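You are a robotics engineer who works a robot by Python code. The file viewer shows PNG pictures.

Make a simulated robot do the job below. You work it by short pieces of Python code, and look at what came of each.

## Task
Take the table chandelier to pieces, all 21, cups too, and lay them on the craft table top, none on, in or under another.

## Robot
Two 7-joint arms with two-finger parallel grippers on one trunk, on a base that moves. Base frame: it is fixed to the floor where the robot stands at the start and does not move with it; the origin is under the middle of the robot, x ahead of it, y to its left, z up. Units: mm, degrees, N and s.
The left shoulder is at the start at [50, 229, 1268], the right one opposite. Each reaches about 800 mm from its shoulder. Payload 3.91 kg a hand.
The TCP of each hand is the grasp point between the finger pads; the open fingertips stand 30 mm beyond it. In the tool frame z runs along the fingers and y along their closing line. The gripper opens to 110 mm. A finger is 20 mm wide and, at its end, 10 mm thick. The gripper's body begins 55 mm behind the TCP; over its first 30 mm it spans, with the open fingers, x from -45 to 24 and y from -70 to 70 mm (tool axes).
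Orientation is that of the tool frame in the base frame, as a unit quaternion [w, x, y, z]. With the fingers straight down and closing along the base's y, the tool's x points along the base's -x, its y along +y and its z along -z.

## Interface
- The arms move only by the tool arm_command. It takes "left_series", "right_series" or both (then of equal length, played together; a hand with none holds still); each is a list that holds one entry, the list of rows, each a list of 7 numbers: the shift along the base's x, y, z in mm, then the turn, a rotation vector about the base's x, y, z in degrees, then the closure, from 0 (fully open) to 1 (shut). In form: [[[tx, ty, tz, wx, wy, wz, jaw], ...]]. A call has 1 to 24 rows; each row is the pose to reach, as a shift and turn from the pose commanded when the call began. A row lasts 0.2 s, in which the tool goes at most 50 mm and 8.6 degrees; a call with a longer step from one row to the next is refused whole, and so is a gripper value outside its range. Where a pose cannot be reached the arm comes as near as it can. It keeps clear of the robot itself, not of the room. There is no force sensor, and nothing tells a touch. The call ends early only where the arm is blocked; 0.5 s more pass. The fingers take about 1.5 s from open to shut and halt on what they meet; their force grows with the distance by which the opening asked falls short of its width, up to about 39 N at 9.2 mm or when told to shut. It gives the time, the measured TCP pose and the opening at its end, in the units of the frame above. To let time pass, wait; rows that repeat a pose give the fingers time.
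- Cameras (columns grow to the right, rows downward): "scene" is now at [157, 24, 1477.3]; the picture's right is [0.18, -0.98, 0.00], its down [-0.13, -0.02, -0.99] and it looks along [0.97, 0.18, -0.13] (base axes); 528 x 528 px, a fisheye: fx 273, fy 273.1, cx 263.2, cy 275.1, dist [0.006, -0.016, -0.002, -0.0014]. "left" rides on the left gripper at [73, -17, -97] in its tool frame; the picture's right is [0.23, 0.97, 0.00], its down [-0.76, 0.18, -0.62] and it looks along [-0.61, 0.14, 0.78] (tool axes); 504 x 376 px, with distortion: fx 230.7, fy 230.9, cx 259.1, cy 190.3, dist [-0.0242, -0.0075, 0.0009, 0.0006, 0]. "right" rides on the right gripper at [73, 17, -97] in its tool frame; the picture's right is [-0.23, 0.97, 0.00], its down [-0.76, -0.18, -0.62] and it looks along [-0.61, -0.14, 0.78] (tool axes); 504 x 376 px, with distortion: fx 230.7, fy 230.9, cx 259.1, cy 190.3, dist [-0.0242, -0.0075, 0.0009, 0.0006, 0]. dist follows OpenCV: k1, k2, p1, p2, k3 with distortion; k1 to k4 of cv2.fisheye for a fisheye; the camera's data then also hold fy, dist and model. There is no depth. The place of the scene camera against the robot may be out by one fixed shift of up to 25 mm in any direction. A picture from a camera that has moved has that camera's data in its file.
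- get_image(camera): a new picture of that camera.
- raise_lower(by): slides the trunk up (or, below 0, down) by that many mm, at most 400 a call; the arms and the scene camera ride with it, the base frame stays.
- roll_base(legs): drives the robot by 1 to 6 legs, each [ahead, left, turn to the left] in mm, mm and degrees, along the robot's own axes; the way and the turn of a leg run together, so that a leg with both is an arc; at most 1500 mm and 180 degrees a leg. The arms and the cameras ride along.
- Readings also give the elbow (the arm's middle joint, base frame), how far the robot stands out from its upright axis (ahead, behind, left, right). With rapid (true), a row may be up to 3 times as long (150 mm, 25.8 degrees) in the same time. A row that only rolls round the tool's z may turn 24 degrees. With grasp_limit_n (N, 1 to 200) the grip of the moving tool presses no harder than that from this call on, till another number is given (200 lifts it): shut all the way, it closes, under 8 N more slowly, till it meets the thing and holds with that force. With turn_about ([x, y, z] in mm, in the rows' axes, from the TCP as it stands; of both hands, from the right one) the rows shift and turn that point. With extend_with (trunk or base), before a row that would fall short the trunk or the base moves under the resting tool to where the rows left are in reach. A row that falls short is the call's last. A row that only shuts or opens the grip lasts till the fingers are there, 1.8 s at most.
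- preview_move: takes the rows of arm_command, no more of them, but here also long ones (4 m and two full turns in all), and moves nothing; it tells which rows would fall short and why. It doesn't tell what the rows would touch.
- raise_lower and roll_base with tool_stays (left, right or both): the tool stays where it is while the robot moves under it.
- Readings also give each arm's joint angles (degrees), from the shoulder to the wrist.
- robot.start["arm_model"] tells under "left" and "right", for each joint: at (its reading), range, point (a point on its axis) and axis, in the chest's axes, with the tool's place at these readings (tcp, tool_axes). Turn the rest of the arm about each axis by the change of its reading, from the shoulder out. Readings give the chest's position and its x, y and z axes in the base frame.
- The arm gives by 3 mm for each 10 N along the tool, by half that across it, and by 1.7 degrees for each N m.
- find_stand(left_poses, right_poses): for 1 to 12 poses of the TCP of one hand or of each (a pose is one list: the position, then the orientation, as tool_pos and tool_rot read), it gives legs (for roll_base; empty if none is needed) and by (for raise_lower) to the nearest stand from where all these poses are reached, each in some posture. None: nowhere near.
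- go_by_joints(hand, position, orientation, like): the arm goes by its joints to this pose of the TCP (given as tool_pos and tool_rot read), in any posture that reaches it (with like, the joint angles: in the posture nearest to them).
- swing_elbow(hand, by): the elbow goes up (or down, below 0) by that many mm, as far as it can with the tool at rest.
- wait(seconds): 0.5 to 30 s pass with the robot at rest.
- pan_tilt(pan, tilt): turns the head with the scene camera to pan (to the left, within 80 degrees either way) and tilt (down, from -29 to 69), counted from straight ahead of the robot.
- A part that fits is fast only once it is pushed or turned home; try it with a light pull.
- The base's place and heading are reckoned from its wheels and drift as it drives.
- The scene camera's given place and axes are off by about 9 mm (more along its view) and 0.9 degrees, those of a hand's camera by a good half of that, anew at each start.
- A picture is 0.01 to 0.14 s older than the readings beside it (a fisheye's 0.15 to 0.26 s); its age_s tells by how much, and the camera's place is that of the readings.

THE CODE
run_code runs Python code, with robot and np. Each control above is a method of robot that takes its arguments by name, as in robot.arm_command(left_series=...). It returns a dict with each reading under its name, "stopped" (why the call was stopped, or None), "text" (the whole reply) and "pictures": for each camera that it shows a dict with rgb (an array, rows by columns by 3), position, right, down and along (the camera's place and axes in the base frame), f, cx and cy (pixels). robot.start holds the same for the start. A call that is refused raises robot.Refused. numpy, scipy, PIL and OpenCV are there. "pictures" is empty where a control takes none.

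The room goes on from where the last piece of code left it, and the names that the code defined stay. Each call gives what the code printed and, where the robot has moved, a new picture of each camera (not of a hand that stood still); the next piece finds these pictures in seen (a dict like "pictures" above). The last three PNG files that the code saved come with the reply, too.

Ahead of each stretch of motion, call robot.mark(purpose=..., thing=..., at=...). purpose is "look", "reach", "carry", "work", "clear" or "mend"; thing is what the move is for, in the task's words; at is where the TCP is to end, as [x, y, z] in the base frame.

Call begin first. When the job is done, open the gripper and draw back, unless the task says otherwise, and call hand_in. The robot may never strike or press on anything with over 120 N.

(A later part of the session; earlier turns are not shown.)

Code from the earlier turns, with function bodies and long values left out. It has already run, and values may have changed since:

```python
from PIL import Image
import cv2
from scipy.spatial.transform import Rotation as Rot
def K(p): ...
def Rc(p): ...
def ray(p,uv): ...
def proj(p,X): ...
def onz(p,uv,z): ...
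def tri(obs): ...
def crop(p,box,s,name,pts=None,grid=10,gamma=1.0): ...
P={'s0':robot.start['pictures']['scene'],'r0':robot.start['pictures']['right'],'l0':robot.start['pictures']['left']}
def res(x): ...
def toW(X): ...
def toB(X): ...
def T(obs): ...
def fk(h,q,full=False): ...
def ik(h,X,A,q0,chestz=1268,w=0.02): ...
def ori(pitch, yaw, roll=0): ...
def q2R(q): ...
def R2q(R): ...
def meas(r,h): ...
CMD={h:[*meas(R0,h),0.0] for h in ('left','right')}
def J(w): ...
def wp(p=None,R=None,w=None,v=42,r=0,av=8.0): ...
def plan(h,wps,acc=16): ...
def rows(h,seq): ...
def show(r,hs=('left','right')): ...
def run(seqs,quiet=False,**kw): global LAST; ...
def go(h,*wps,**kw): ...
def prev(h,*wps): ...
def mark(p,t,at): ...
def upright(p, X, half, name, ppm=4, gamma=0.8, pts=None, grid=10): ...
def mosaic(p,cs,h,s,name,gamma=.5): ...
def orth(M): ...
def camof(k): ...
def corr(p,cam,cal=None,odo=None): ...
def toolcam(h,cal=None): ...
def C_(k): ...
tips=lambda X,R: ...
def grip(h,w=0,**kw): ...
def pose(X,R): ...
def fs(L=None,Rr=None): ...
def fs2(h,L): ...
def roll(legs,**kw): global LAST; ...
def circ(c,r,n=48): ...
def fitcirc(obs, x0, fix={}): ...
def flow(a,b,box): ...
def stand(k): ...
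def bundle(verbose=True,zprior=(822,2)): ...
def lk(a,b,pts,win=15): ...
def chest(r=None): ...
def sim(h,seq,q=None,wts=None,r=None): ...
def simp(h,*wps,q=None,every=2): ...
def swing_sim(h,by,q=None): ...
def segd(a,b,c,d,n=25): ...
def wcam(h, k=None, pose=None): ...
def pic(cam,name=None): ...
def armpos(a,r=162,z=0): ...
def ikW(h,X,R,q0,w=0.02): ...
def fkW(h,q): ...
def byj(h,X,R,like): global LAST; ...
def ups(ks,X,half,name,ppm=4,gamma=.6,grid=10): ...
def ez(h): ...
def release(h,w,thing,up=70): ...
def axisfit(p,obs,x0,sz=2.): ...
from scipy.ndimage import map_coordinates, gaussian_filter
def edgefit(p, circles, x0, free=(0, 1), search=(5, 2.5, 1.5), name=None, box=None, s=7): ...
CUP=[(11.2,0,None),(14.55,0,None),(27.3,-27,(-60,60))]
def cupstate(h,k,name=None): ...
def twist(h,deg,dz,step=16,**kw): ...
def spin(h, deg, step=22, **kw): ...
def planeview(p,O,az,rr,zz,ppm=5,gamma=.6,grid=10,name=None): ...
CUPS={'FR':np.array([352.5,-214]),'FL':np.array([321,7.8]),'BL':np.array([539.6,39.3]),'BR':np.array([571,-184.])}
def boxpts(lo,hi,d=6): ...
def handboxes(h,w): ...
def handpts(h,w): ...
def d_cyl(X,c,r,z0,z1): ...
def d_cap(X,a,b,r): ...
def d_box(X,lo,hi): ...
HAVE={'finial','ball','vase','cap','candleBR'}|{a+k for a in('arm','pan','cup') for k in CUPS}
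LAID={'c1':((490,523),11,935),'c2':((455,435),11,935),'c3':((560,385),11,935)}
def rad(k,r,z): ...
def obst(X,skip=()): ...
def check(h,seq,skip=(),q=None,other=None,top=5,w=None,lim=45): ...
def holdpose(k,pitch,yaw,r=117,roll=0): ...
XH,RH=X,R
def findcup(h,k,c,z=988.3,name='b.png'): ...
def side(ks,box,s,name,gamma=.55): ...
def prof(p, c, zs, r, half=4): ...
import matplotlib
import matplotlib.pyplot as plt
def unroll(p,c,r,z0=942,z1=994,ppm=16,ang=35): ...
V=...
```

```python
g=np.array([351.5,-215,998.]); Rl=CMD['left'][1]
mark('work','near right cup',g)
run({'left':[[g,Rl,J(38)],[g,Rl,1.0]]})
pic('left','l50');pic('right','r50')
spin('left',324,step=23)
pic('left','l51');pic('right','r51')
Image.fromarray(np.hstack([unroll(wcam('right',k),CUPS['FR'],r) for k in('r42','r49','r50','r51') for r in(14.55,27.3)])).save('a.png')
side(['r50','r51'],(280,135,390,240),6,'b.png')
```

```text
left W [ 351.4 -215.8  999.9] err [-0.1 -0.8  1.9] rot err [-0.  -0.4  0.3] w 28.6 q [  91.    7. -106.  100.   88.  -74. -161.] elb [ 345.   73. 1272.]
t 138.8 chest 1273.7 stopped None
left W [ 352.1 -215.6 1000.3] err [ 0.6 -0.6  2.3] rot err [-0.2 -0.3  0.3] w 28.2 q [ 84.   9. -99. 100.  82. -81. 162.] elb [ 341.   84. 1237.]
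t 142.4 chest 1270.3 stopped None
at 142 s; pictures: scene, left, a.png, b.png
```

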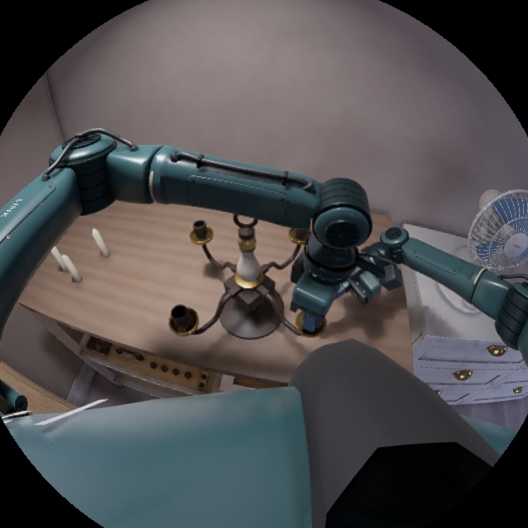

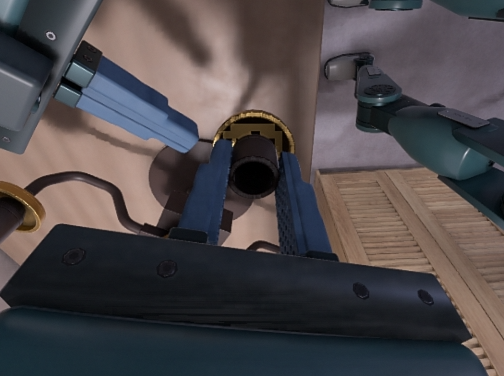

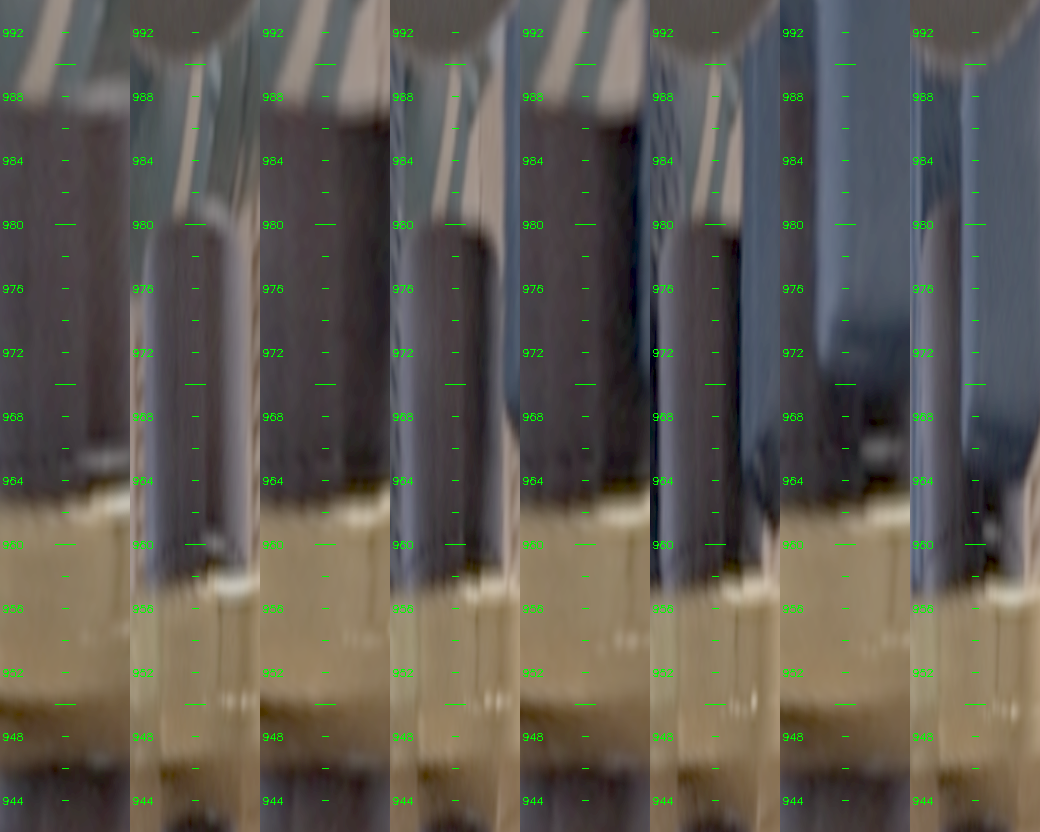

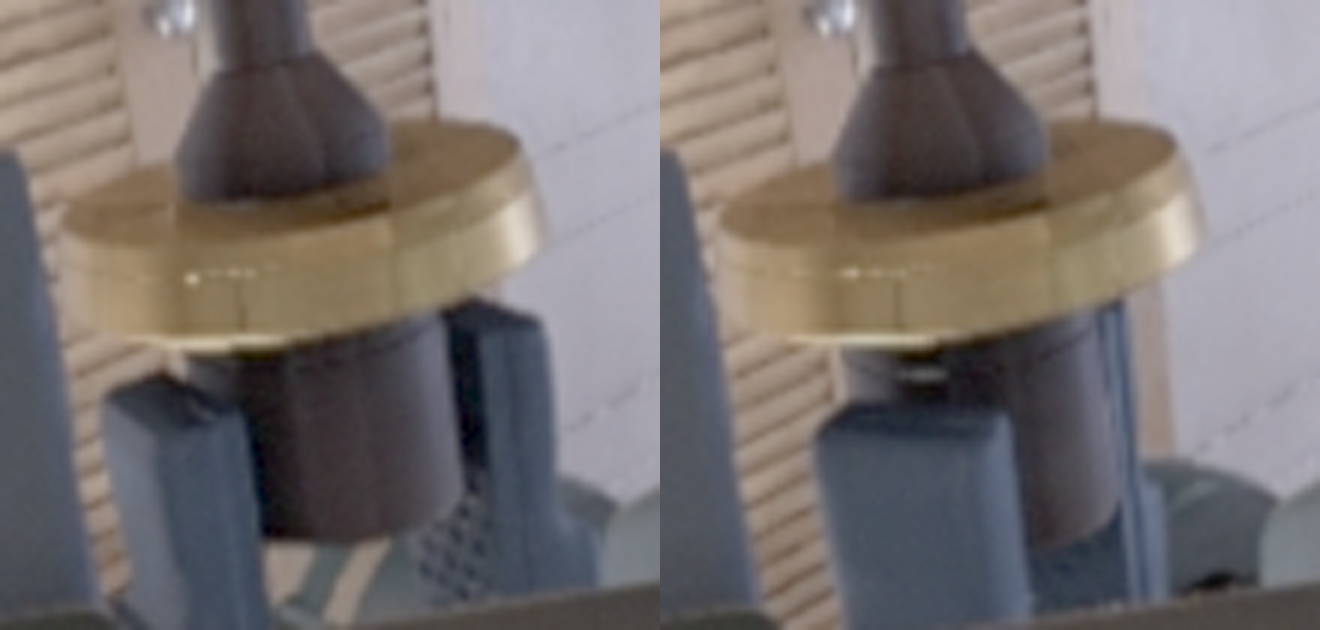

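```python
mark('work','near right cup',CMD['left'][0]+[0,0,7])
go('left',wp(CMD['left'][0]+[0.5,0.5,7],v=5))
pic('left','l52');pic('right','r52')
side(['r51','r52'],(280,135,390,240),6,'b.png'); side(['l51','l52'],(195,85,315,210),5,'a.png')
```

```text
left W [ 352.2 -214.4 1003.4] err [ 0.2  0.1 -1.6] rot err [-0.8  0.7  0.3] w 28.2 q [ 84.  10. -98. 100.  83. -81. 162.] elb [ 343.   86. 1239.]
t 143.0 chest 1271.1 stopped None
at 143 s; pictures: scene, left, b.png, a.png
```

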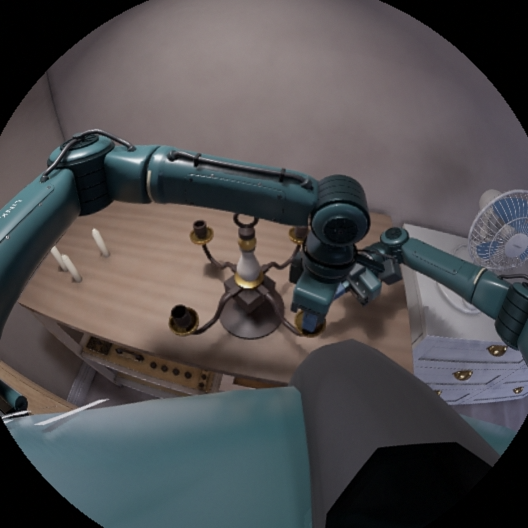

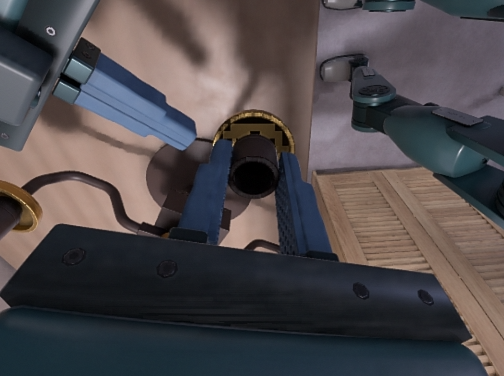

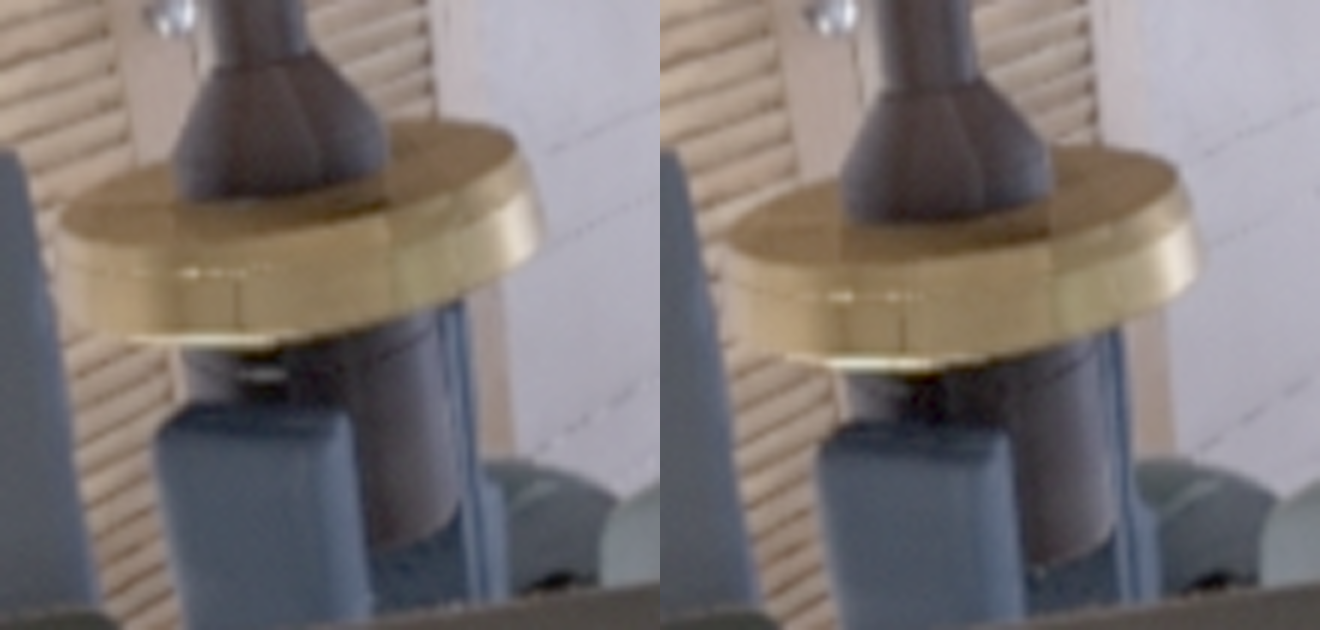

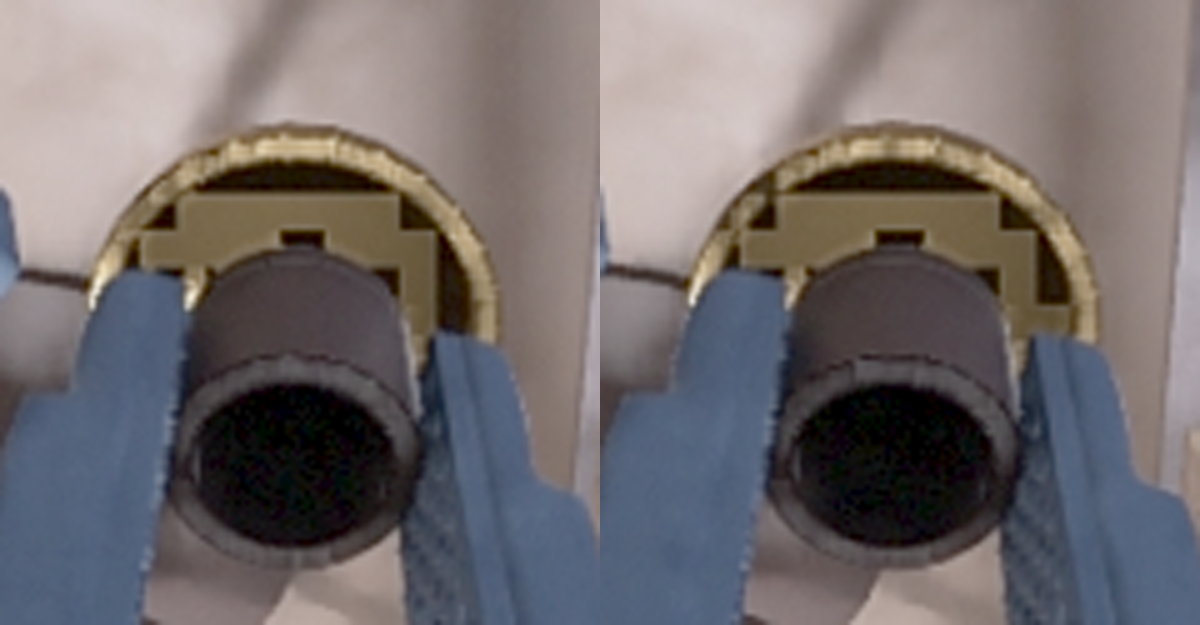

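```python
def spinseq(h,deg,step=23,p=None,j=None,R=None):
    p0,R0_,j0=CMD[h]; p=p0 if p is None else p; j=j0 if j is None else j; R=R0_ if R is None else R
    n=int(np.ceil(abs(deg)/step))+1; w=np.ones(n); w[0]=w[-1]=.5; a=np.cumsum(w)/w.sum()*deg
    return [[np.array(p,float),Rot.from_euler('z',x,degrees=True).as_matrix()@R,j] for x in a]
def rewind(h,g,w,deg=324):
    R=CMD[h][1]; run({h:[[g,R,CMD[h][2]],[g,R,J(w)]]+spinseq(h,-deg,p=g,j=J(w))},quiet=True)
def stroke(h,g,lift,deg=324):
    R=CMD[h][1]; g=np.array(g,float); g2=g+[0,0,lift]
    pre=[[g,R,CMD[h][2]]] if np.linalg.norm(g-CMD[h][0])>.05 else []
    run({h:pre+[[g,R,1.0],[g2,R,1.0]]+spinseq(h,deg,p=g2,j=1.0)})
g=np.array([351.7,-215,1000.])
mark('work','near right cup',g+[0,0,4])
rewind('left',g,42); stroke('left',g,4.5)
pic('left','l53');pic('right','r53')
side(['r51','r53'],(280,135,390,240),6,'b.png'); side(['l51','l53'],(195,85,315,210),5,'a.png')
```

```text
left W [ 353.6 -214.1 1004.1] err [ 1.9  0.9 -0.4] rot err [ 0.2 -0.1  0.7] w 28.7 q [  86.    9. -100.  100.   84.  -81.  162.] elb [ 340.   79. 1245.]
t 151.7 chest 1271.9 stopped None
at 152 s; pictures: scene, b.png, a.png
```

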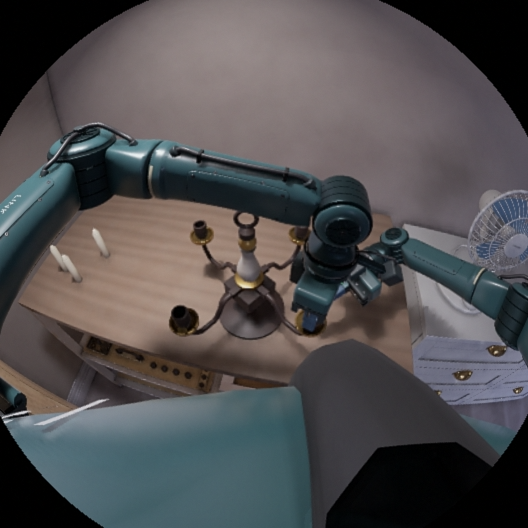

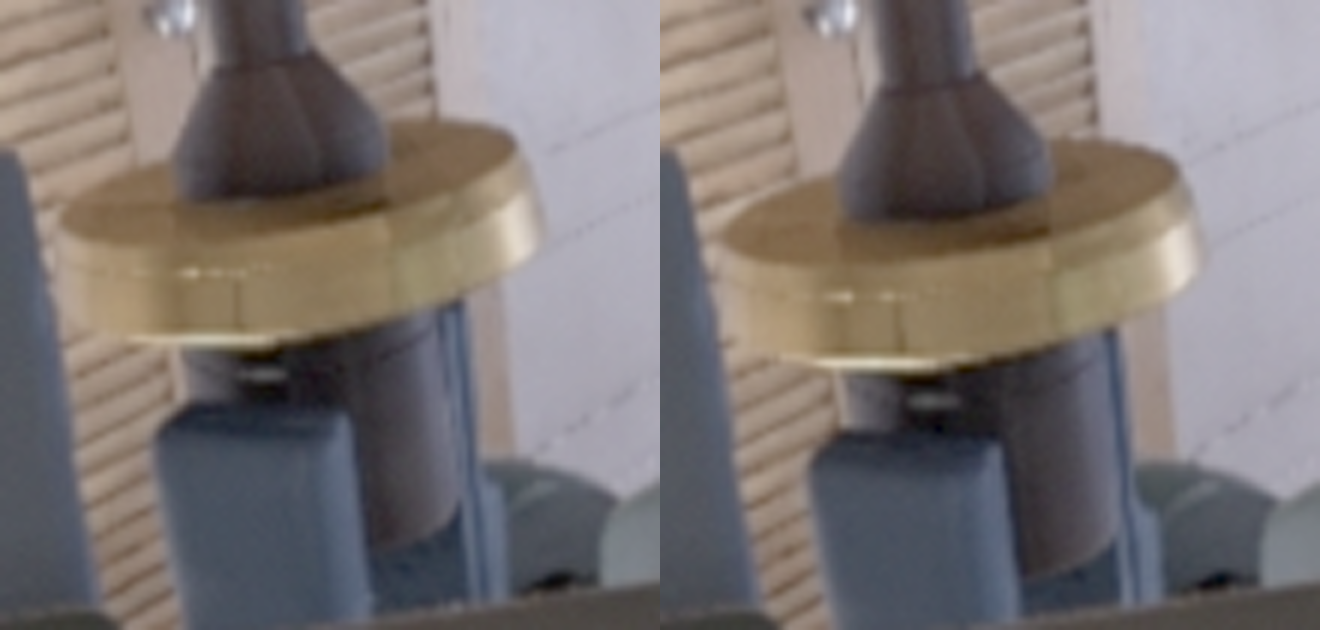

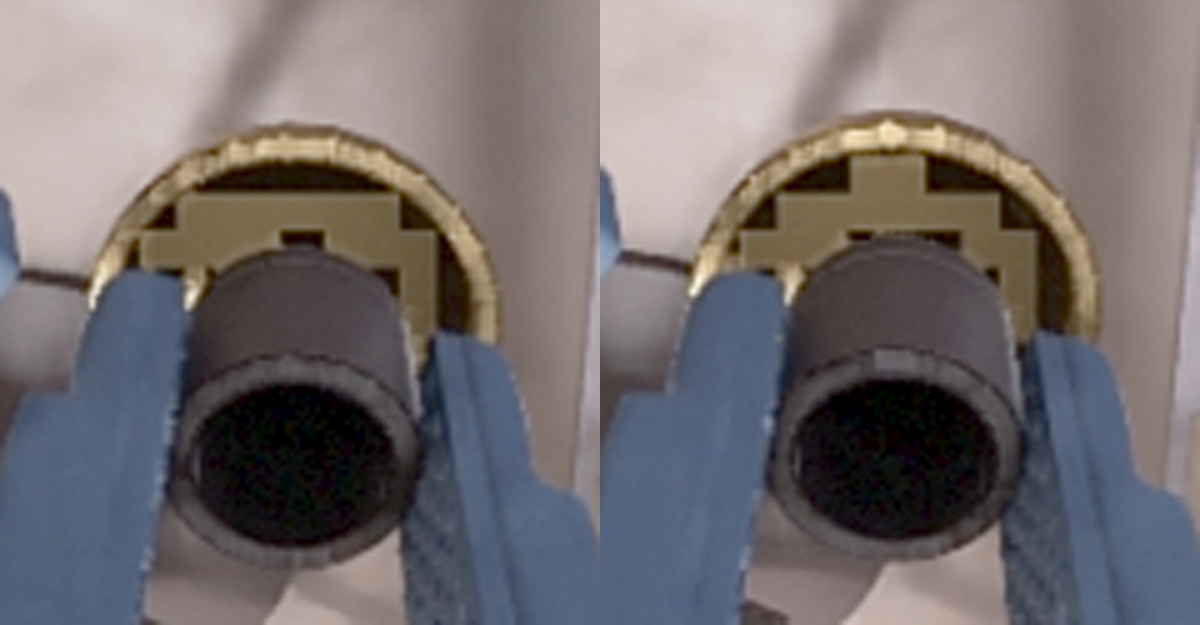

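```python
g=np.array([351.2,-215,1000.8])
mark('work','near right cup',g+[0,0,4.5])
rewind('left',g,42); stroke('left',g,4.5)
pic('left','l54');pic('right','r54')
side(['r53','r54'],(280,135,390,240),6,'b.png'); side(['l53','l54'],(195,85,315,210),5,'a.png')
```

```text
left W [ 350.1 -215.9 1006. ] err [-1.1 -0.9  0.7] rot err [-0.2  0.3  0.2] w 29.0 q [  88.    8. -102.  100.   86.  -78.  162.] elb [ 342.   79. 1260.]
t 160.7 chest 1274.7 stopped None
at 161 s; pictures: scene, b.png, a.png
```

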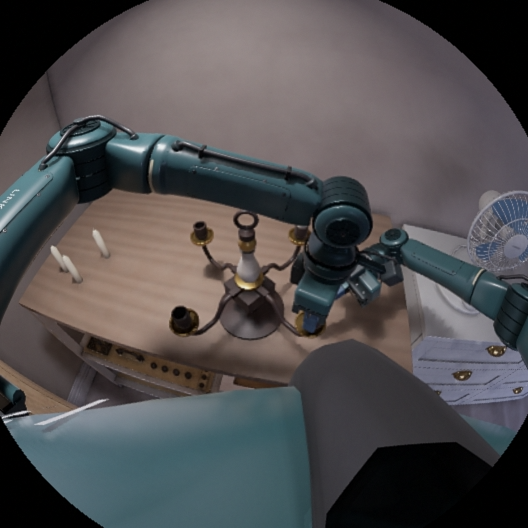

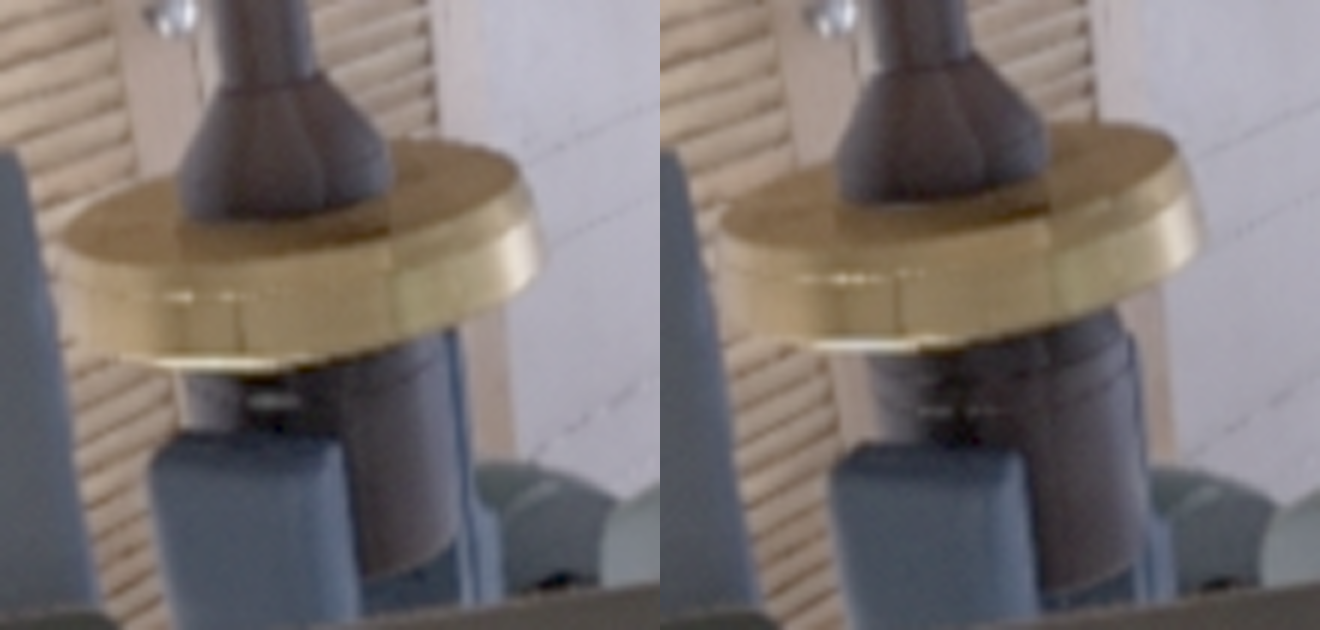

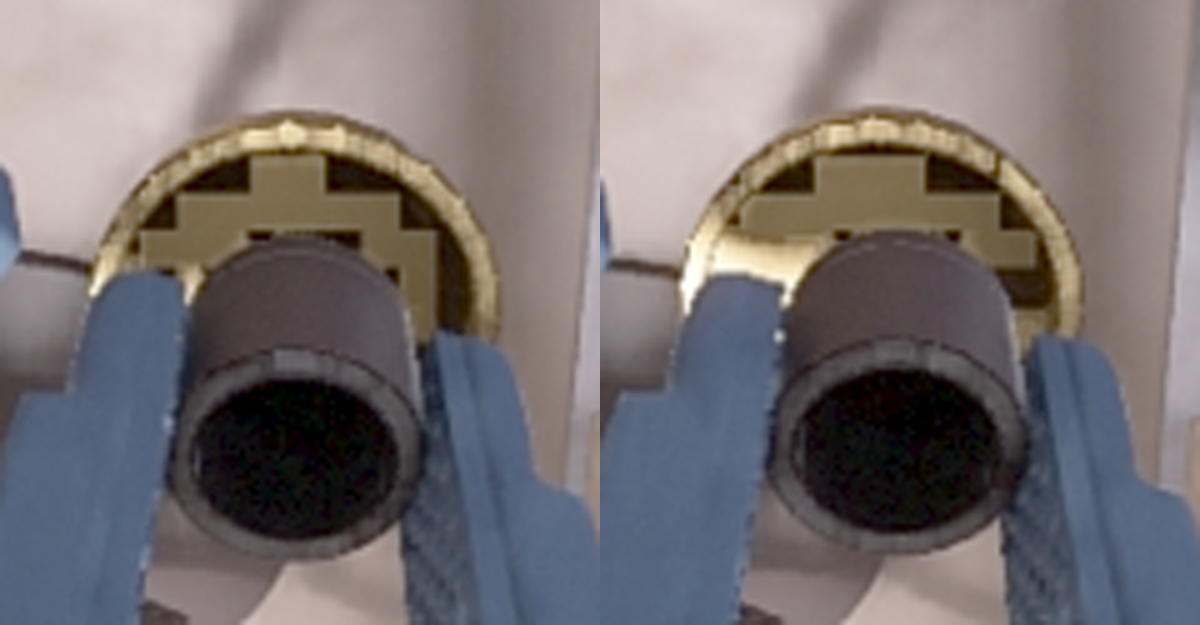

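```python
mark('carry','near right cup',CMD['left'][0]+[0,0,14])
go('left',wp(CMD['left'][0]+[0.5,0.5,14],v=6))
pic('left','l55');pic('right','r55')
Image.fromarray(upright(wcam('right','r55'),[351.5,-215,975],(40,40,35),None,ppm=9)).save('a.png')
```

```text
left W [ 350.6 -213.  1020.9] err [-1.1  1.5  1.6] rot err [-0.2  0.3  0.2] w 29.0 q [  89.    9. -101.  101.   87.  -79.  162.] elb [ 346.   83. 1266.]
t 161.7 chest 1274.6 stopped None
at 162 s; pictures: scene, left, a.png
```

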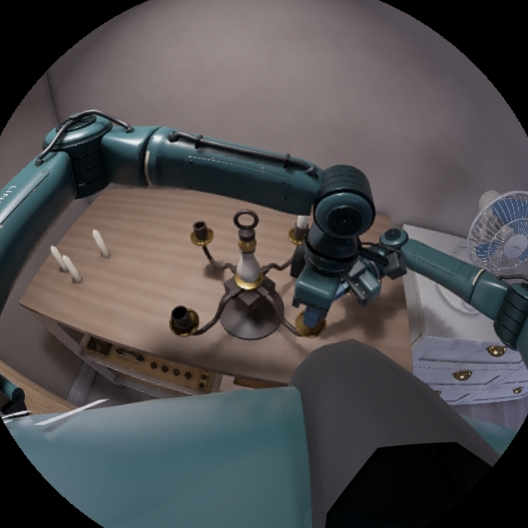

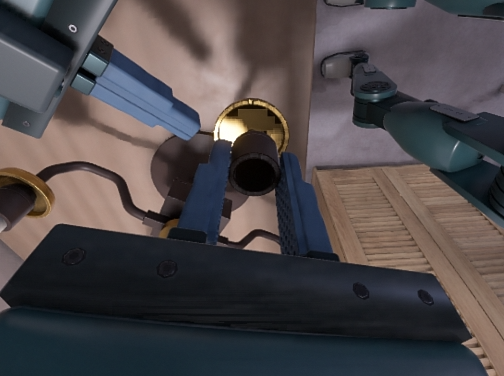

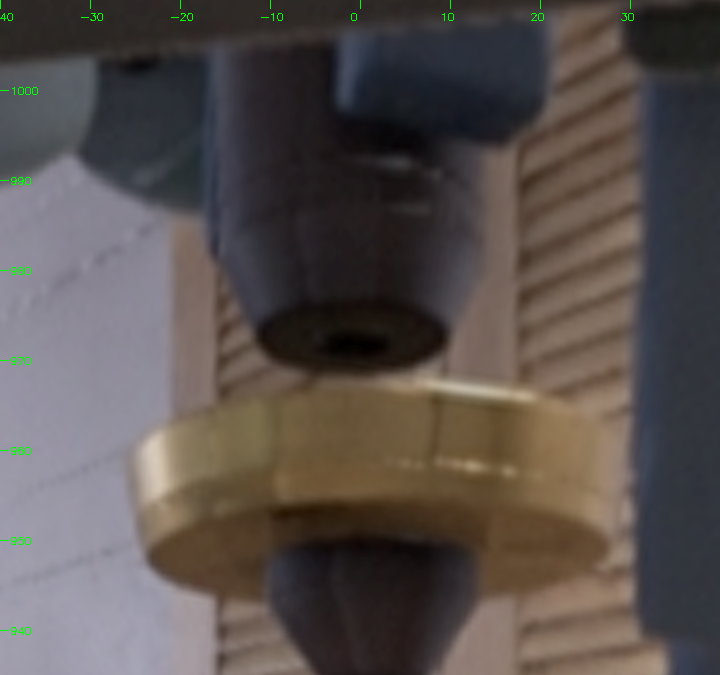

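```python
HAVE-={'cupFR'}
tc=np.array([375,365,869.])
sl=plan('left',[wp([345,-205,1065],ori(0,50),v=22,r=25),wp([318,-60,1075],ori(0,15),r=60),wp([345,230,1040],ori(0,20),r=90),wp(tc+[0,0,55],ori(0,25),r=35),wp(tc+[0,0,10],v=20),wp(tc,v=5)])
check('left',sl,w=29,top=6)
sr=plan('right',[wp([440,-275,985],ori(50,112),w=25,v=25,r=30),wp([365,-228,1050],ori(8,70),w=70,r=15),wp([352,-215,1035],ori(0,62),w=76,v=20)])
check('right',sr,other=[tc,ori(0,25),.7],top=6)
```

```text
left 24 rows; ik err 0.2 limit margin [74. 32. 33. 14. 67. 32. 14.] end q [  76.   73. -114.   74.   97.  -52.   25.] elb [ 136.  344. 1240.] wr [ 375.  365. 1059.]
    [('table', 17.0, 'f+', 23), ('armFR', 29.7, 'f-', 0), ('panFR', 39.8, 'f+', 0), ('finial', 44.9, 'body', 7)]
right 13 rows; ik err 0.0 limit margin [65. 42. 32. 29. 23. 36. 64.] end q [ 104.   19. -115.  112.   96.  -67.   26.] elb [ 325. -491. 1341.] wr [ 352. -215. 1225.]
    [('panFR', 16.7, 'f+', 0), ('armFR', 32.3, 'f+', 7)]
at 162 s; pictures: none, as the robot has not moved
```

```python
mark('carry','near right cup',tc)
hold=[list(CMD['right'])]*10
run({'left':sl,'right':hold+sr})
pic('left','l56');pic('right','r56');pic('scene','s56')
PAN=[(27.2,0,None),(23.3,0,None)]
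def findpan(h,k,c,z=958.3,name='b.png'):
    w=wcam(h,k); best=None
    for d in [(0,0),(2.5,0),(-2.5,0),(0,2.5),(0,-2.5)]:
        a,e=edgefit(w,[(27.2,0,(50,310))],[c[0]+d[0],c[1]+d[1],z,0],free=(0,1),search=(3,2,1.5))
        if best is None or e<best[1]: best=(a,e)
    a,e=edgefit(w,[(27.2,0,(50,310))],best[0],free=(0,1),search=(1.5,),name=name); print('pan',a[:3],round(e,2),'z free:',edgefit(w,[(27.2,0,(50,310))],a,free=(0,1,2),search=(1.5,))[0]); return a[:3]
pp=findpan('right','r56',[352,-215])
```

```text
left W [374.3 364.9 870.4] err [-0.7 -0.1  1.4] rot err [-0.   0.1  0.4] w 29.0 q [  76.   74. -114.   75.   97.  -53.   25.] elb [ 133.  345. 1237.]
right W [ 351.7 -214.9 1035.6] err [-0.3  0.1  0.6] rot err [-0.3  0.  -0.1] w 76.1 q [ 105.   19. -114.  112.   96.  -67.   27.] elb [ 326. -490. 1339.]
t 167.1 chest 1272.6 stopped None
pan [ 353.7 -213.7  958.3] 0.19 z free: [ 353.5 -213.9  958.7    0. ]
at 167 s; pictures: scene, right, left, b.png
```

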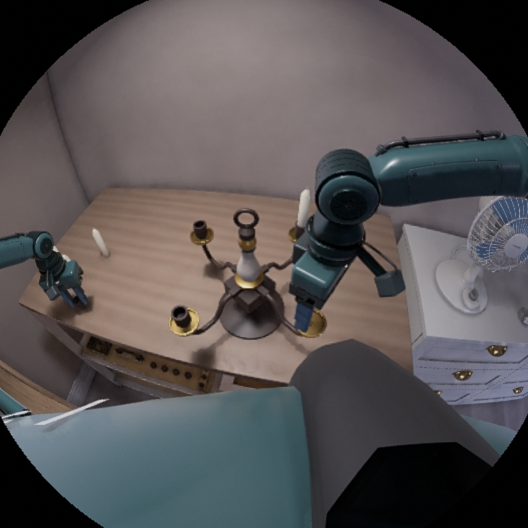

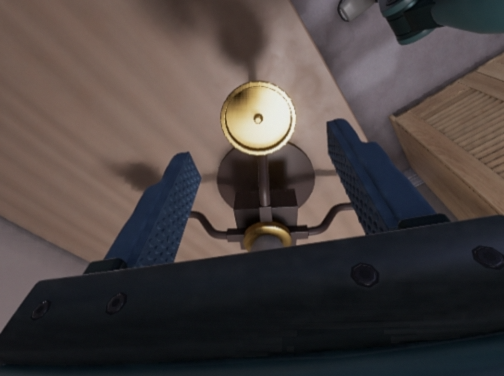

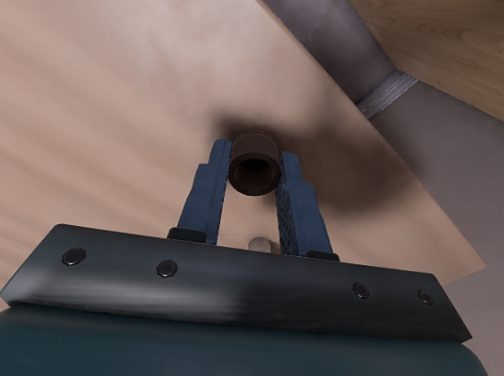

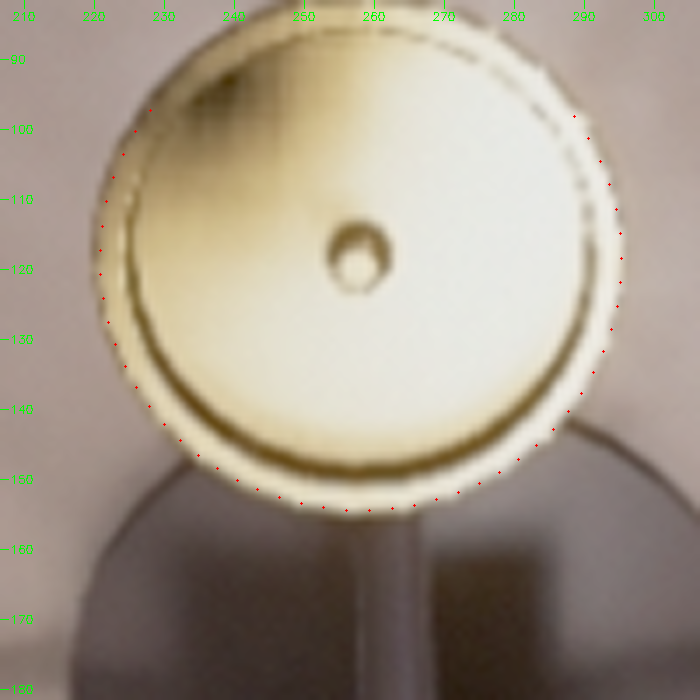

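```python
release('left',46,'near right cup'); LAID['cupFR_']=((375,365),15,860)
g=np.array([353.6,-213.8,979.7])
sl=plan('left',[wp(CMD['left'][0]+[0,-2,70],v=28,r=25),wp([350,200,1040],ori(0,-100),r=70,av=18),wp([321,7.8,1058],ori(0,-246),av=18)])
check('left',sl,top=6)
sr=plan('right',[wp(g+[0,0,25],v=22,r=8),wp(g,w=68,v=14)])
mark('reach','near right pan, and near left cup',g)
run({'left':sl,'right':sr},rapid=True)
grip('right',0,grasp_limit_n=20)
pic('right','r57');pic('left','l57')
mark('carry','near right pan',g+[0,0,18])
go('right',wp(g+[0,0,18],v=7))
pic('right','r58')
cc=findcup('left','l57',CUPS['FL'])
side(['r57','r58'],(170,60,350,240),3.5,'a.png',gamma=.8)
```

```text
left 21 rows; ik err 0.2 limit margin [73. 63. 33. 14. 69. 33.  2.] end q [  97.   54. -103.  130.   88.  -82. -170.] elb [ 232.  291. 1292.] wr [ 321.    8. 1248.]
    [('cupFR_', 7.6, 'f+', 0), ('table', 33.7, 'f+', 0), ('cupFL', 35.4, 'f+', 16), ('finial', 36.8, 'cam', 19)]
left W [ 318.3    7.3 1060.7] err [-2.7 -0.5  2.7] rot err [-0.   0.3  0.4] w 46.3 q [  97.   54. -102.  131.   89.  -83. -169.] elb [ 231.  288. 1288.]
right W [ 353.1 -214.6  979.5] err [-0.5 -0.8 -0.2] rot err [ 0.2  0.3 -0.1] w 68.1 q [ 100.   17. -119.  109.   90.  -62.   28.] elb [ 332. -479. 1309.]
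t 172.3 chest 1269.6 stopped None
right W [ 353.1 -214.5  979.5] err [-0.5 -0.7 -0.2] rot err [ 0.2  0.3 -0.1] w 54.8 q [ 100.   17. -119.  109.   90.  -62.   28.] elb [ 332. -479. 1309.]
t 173.3 chest 1269.6 stopped None
right W [ 352.9 -212.1  996.4] err [-0.7  1.7 -1.3] rot err [ 0.2  0.3 -0.1] w 54.8 q [ 101.   18. -118.  110.   92.  -64.   27.] elb [ 328. -483. 1321.]
t 174.2 chest 1269.6 stopped None
cup [321.7   6.  988.3] 0.47
at 174 s; pictures: scene, right, left, b.png, a.png
```

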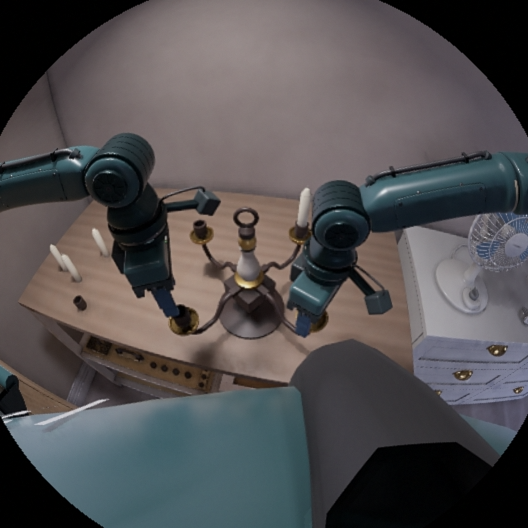

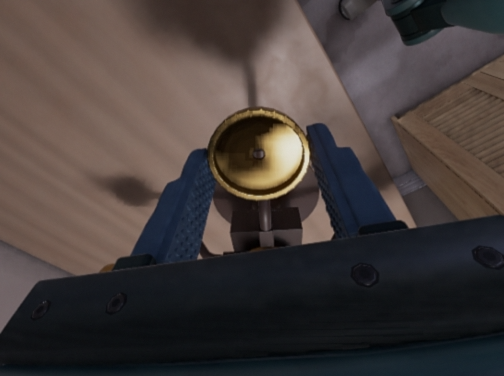

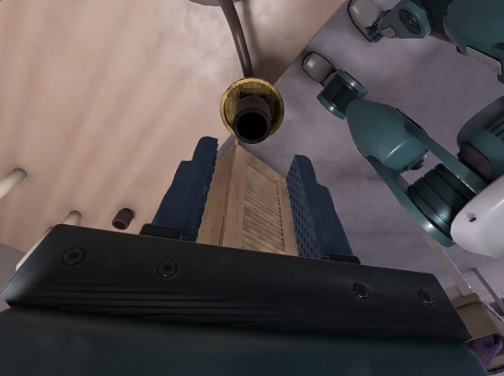

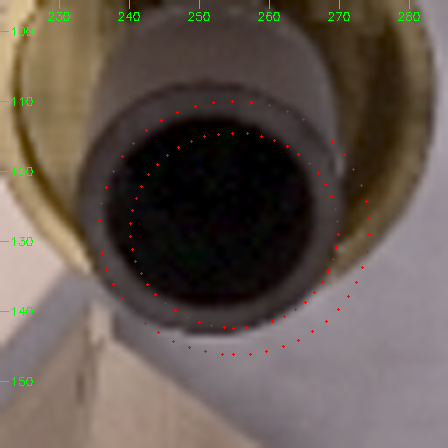

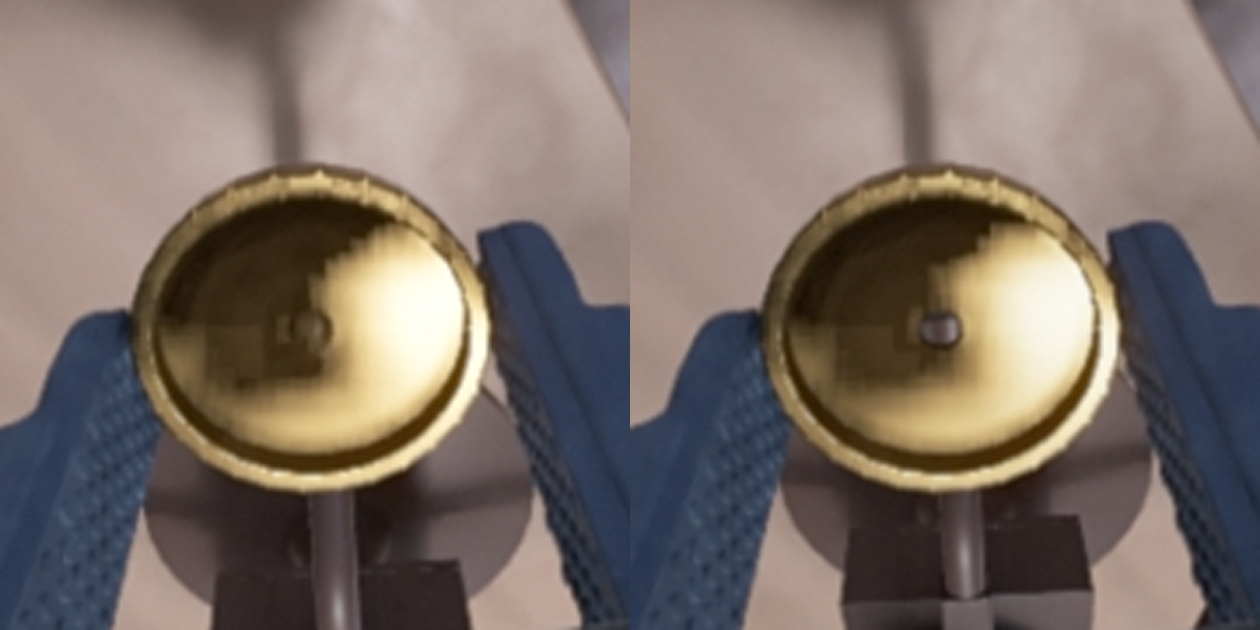

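```python
def coarse(p,circles,c,z,rng=7):
    lab=gaussian_filter(cv2.cvtColor(p['rgb'],cv2.COLOR_RGB2LAB).astype(float),(.8,.8,0)); best=(-1,0,0); a=np.linspace(0,2*np.pi,40,endpoint=False); d=np.c_[np.cos(a),np.sin(a),0*a]
    base=[(proj(p,toB(np.array([c[0],c[1],z+dz])+d*(r-.7))),proj(p,toB(np.array([c[0],c[1],z+dz])+d*(r+.7)))) for r,dz,_ in circles]
    u0=proj(p,toB([c[0],c[1],z])); Jx=proj(p,toB([c[0]+1,c[1],z]))-u0; Jy=proj(p,toB([c[0],c[1]+1,z]))-u0
    S=lambda U: np.stack([map_coordinates(lab[...,k],[U[:,1],U[:,0]],order=1,mode='nearest') for k in range(3)],1)
    for dx in np.arange(-rng,rng+.1,.5):
        for dy in np.arange(-rng,rng+.1,.5):
            o=dx*Jx+dy*Jy; s=sum(np.sqrt(np.linalg.norm(S(A+o)-S(B+o),axis=1)).sum() for A,B in base)
            if s>best[0]: best=(s,dx,dy)
    return [c[0]+best[1],c[1]+best[2],z,0]
def findcup(h,k,c,z=988.3,name='b.png'):
    w=wcam(h,k); a,e=edgefit(w,CUP[:2],coarse(w,CUP[:2],c,z),free=(0,1),search=(1.5,1.2),name=name)
    print('cup',a[:3],round(e,2),'z free',edgefit(w,CUP[:2],a,free=(0,1,2),search=(1.5,))[0][:3]); return a[:3]
cc=findcup('left','l57',CUPS['FL'])
HAVE-={'panFR'}
tp=np.array([565,-432,853.2])
mark('carry','near right pan',tp)
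sr=plan('right',[wp([356,-222,1010],v=15,r=10),wp([470,-380,985],ori(0,30),r=70),wp(tp+[0,0,45],ori(0,5),r=30),wp(tp+[0,0,9],v=18),wp(tp,v=4)])
check('right',sr,w=55)
run({'right':sr})
pic('right','r59')
```

```text
cup [325.    5.7 988.3] 0.19 z free [325.    5.7 988.4]
right 15 rows; ik err 0.1 limit margin [ 67.  43.  24.  33.  57.  51. 146.] end q [  78.   22. -119.   45.  107.  -58.   16.] elb [ 318. -506. 1197.] wr [ 565. -432. 1043.]
    [('table', 1.2, 'f+', 14), ('armFR', 7.3, 'f+', 1)]
right W [ 566.8 -432.3  852.8] err [ 1.8 -0.3 -0.4] rot err [0.1 0.  0.2] w 54.8 q [  76.   22. -117.   44.  105.  -59.   15.] elb [ 315. -505. 1192.]
t 177.5 chest 1270.9 stopped None
at 178 s; pictures: scene, right, b.png
```

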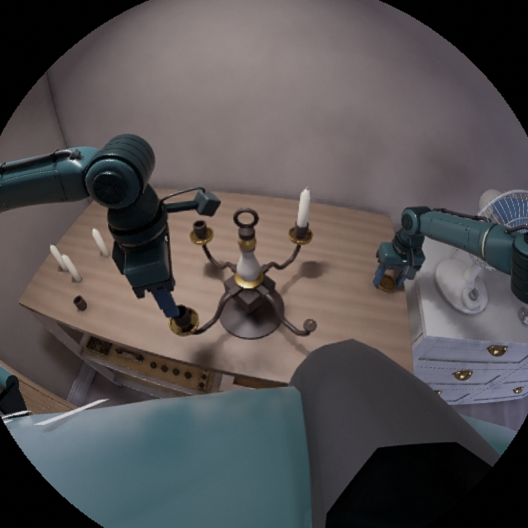

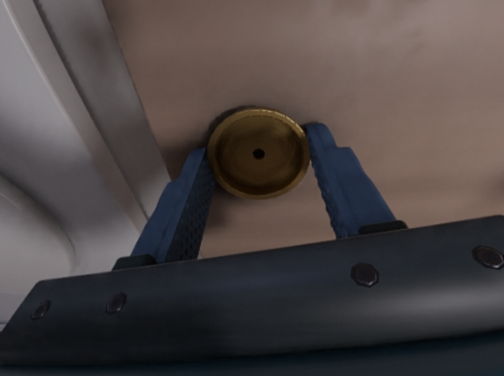

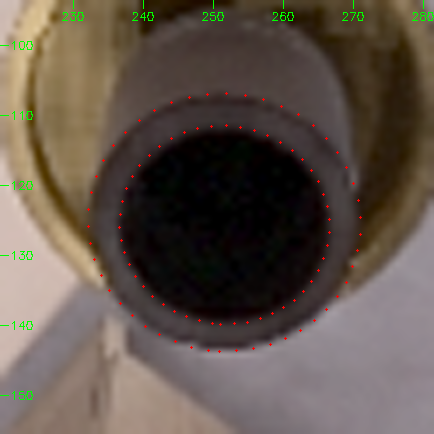

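```python
go('right',wp(tp+[0,0,-3],v=3))
release('right',68,'near right pan'); LAID['panFR_']=((565,-432),28,834)
Rg=ori(30,15); gB=np.array([571.,-184,1044.])
sr=plan('right',[wp(CMD['right'][0]+[0,0,45],v=25,r=25),wp([555,-330,1080],ori(18,10),w=55,r=70),wp(gB-Rg[:,2]*60+[0,0,16],Rg,w=48)])
gl=np.array([324,5.7,997.])
sl=plan('left',[wp(gl,w=42,v=16)])
check('right',sr)
mark('reach','far right candle, and near left cup',sr[-1][0])
run({'left':sl,'right':sr})
pic('left','l60');pic('right','r60')
cc=findcup('left','l60',gl)
crop(C_('r60'),(180,0,340,190),5,'a.png',gamma=.7,pts=proj(wcam('right','r60'),toB([[571,-184,1074.5],[571,-184,988]])))
```

```text
right W [ 565.6 -433.1  851. ] err [ 0.6 -1.1  0.8] rot err [0.1 0.  0.2] w 54.8 q [  76.   22. -117.   44.  105.  -59.   15.] elb [ 315. -508. 1194.]
t 178.0 chest 1270.9 stopped None
right 12 rows; ik err 0.1 limit margin [ 61.  39.  28.  46.  60.  54. 107.] end q [ 109.   16. -115.   91.   81.  -56.   65.] elb [ 322. -474. 1363.] wr [ 450. -216. 1277.]
    [('candleBR', 4.3, 'f+', 10), ('panFR_', 6.5, 'f+', 0), ('table', 14.2, 'f+', 0)]
left W [321.9   2.7 998.4] err [-2.1 -3.   1.4] rot err [-0.2 -0.3  0.5] w 41.8 q [  90.   51. -108.  128.   78.  -76. -167.] elb [ 242.  287. 1267.]
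right W [ 542.5 -191.4 1111.6] err [ 0.4  0.4 -0.4] rot err [ 0.   0.1 -0.1] w 48.6 q [ 111.   16. -116.   90.   82.  -54.   66.] elb [ 320. -471. 1370.]
t 181.3 chest 1273.0 stopped None
cup [324.6   6.8 988.3] 0.13 z free [324.2   7.5 987.2]
at 181 s; pictures: scene, right, left, b.png, a.png
```

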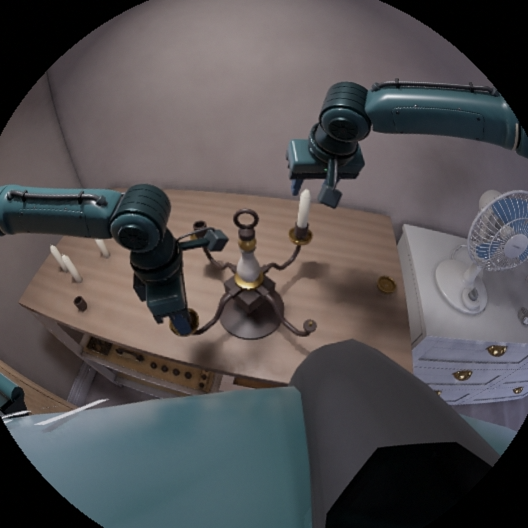

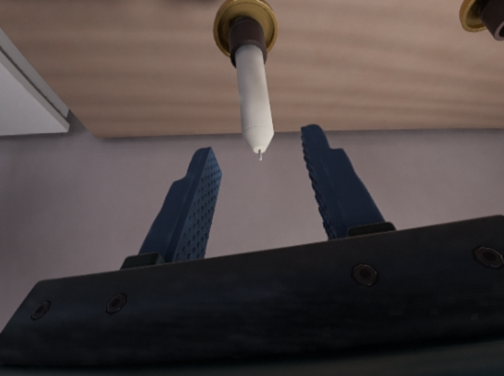

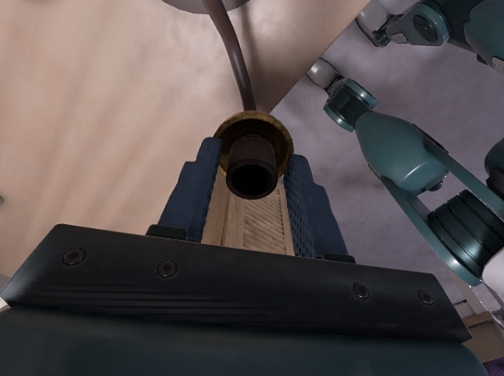

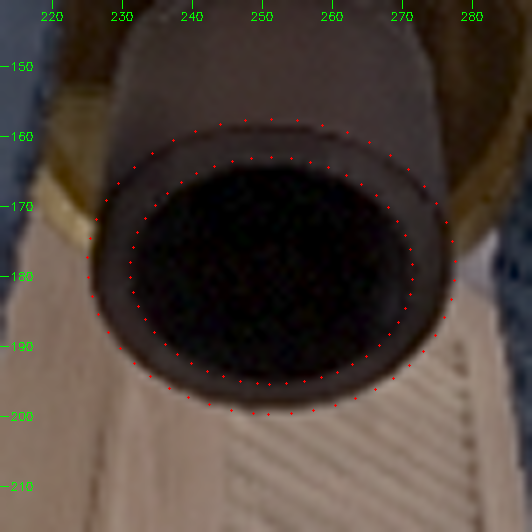

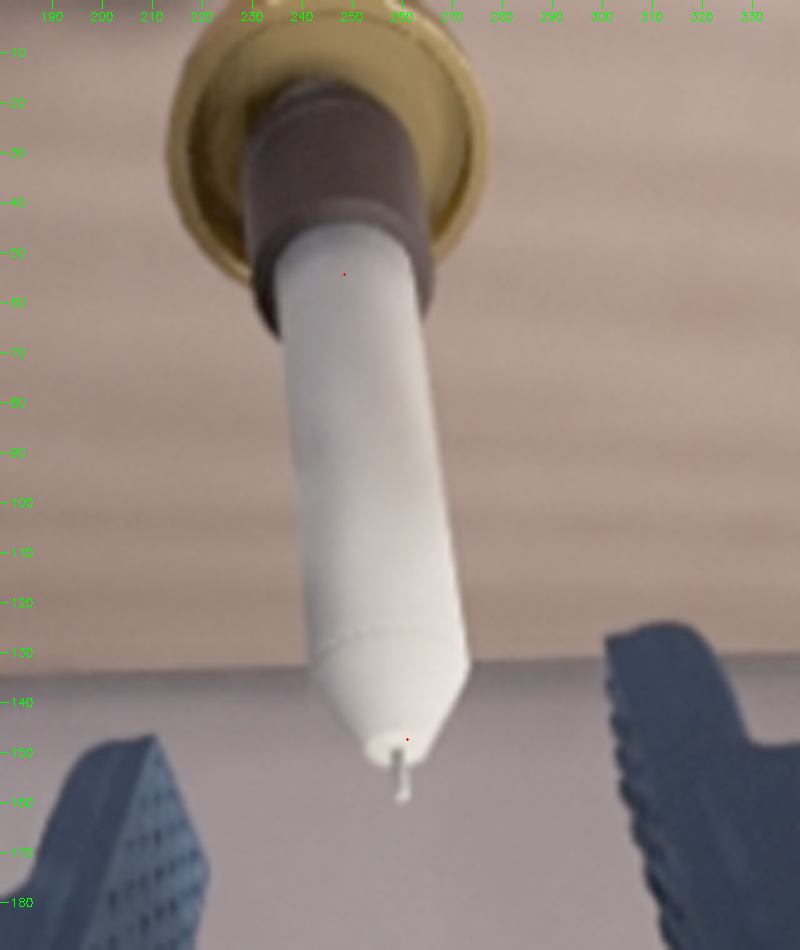

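```python
X,e=axisfit(wcam('right','r60'),[(1074.5,(258.7,149.3)),(988,(248,55.3)),(958,(245,30))],[571,-184]); print(X,e)
g=np.array([X[0],X[1],1044.]); CUPS['BR']=X[:2].copy()
mark('reach','far right candle',g)
go('right',wp(g-Rg[:,2]*35,Rg,w=44,r=15,v=25),wp(g,w=42,v=20))
grip('right',0,grasp_limit_n=22)
pic('right','r61')
mark('work','far right candle',g+[0,0,40])
go('right',wp(g+[0,0,40],v=11))
pic('right','r62')
ups(['r61','r62'],[g[0],g[1],1020],(40,100,110),'a.png')
```

```text
[ 570.5 -184.9    1.4] [ 1.2 -0.3 -0.6 -0.2 -0.9  0.5  0.5]
right W [ 569.7 -184.8 1043.6] err [-0.8  0.2 -0.4] rot err [ 0.1  0.1 -0.2] w 41.7 q [ 102.   11. -120.   81.   78.  -49.   65.] elb [ 334. -444. 1327.]
t 182.7 chest 1272.7 stopped None
right W [ 569.8 -184.8 1043.7] err [-0.6  0.1 -0.3] rot err [ 0.1  0.  -0.2] w 20.8 q [ 102.   11. -120.   81.   78.  -49.   65.] elb [ 334. -444. 1327.]
t 184.2 chest 1272.7 stopped None
right W [ 569.4 -185.5 1084.4] err [-1.1 -0.5  0.4] rot err [ 0.1  0.  -0.2] w 20.4 q [ 105.   12. -117.   82.   81.  -52.   62.] elb [ 328. -455. 1344.]
t 185.6 chest 1272.7 stopped None
at 186 s; pictures: scene, right, a.png
```

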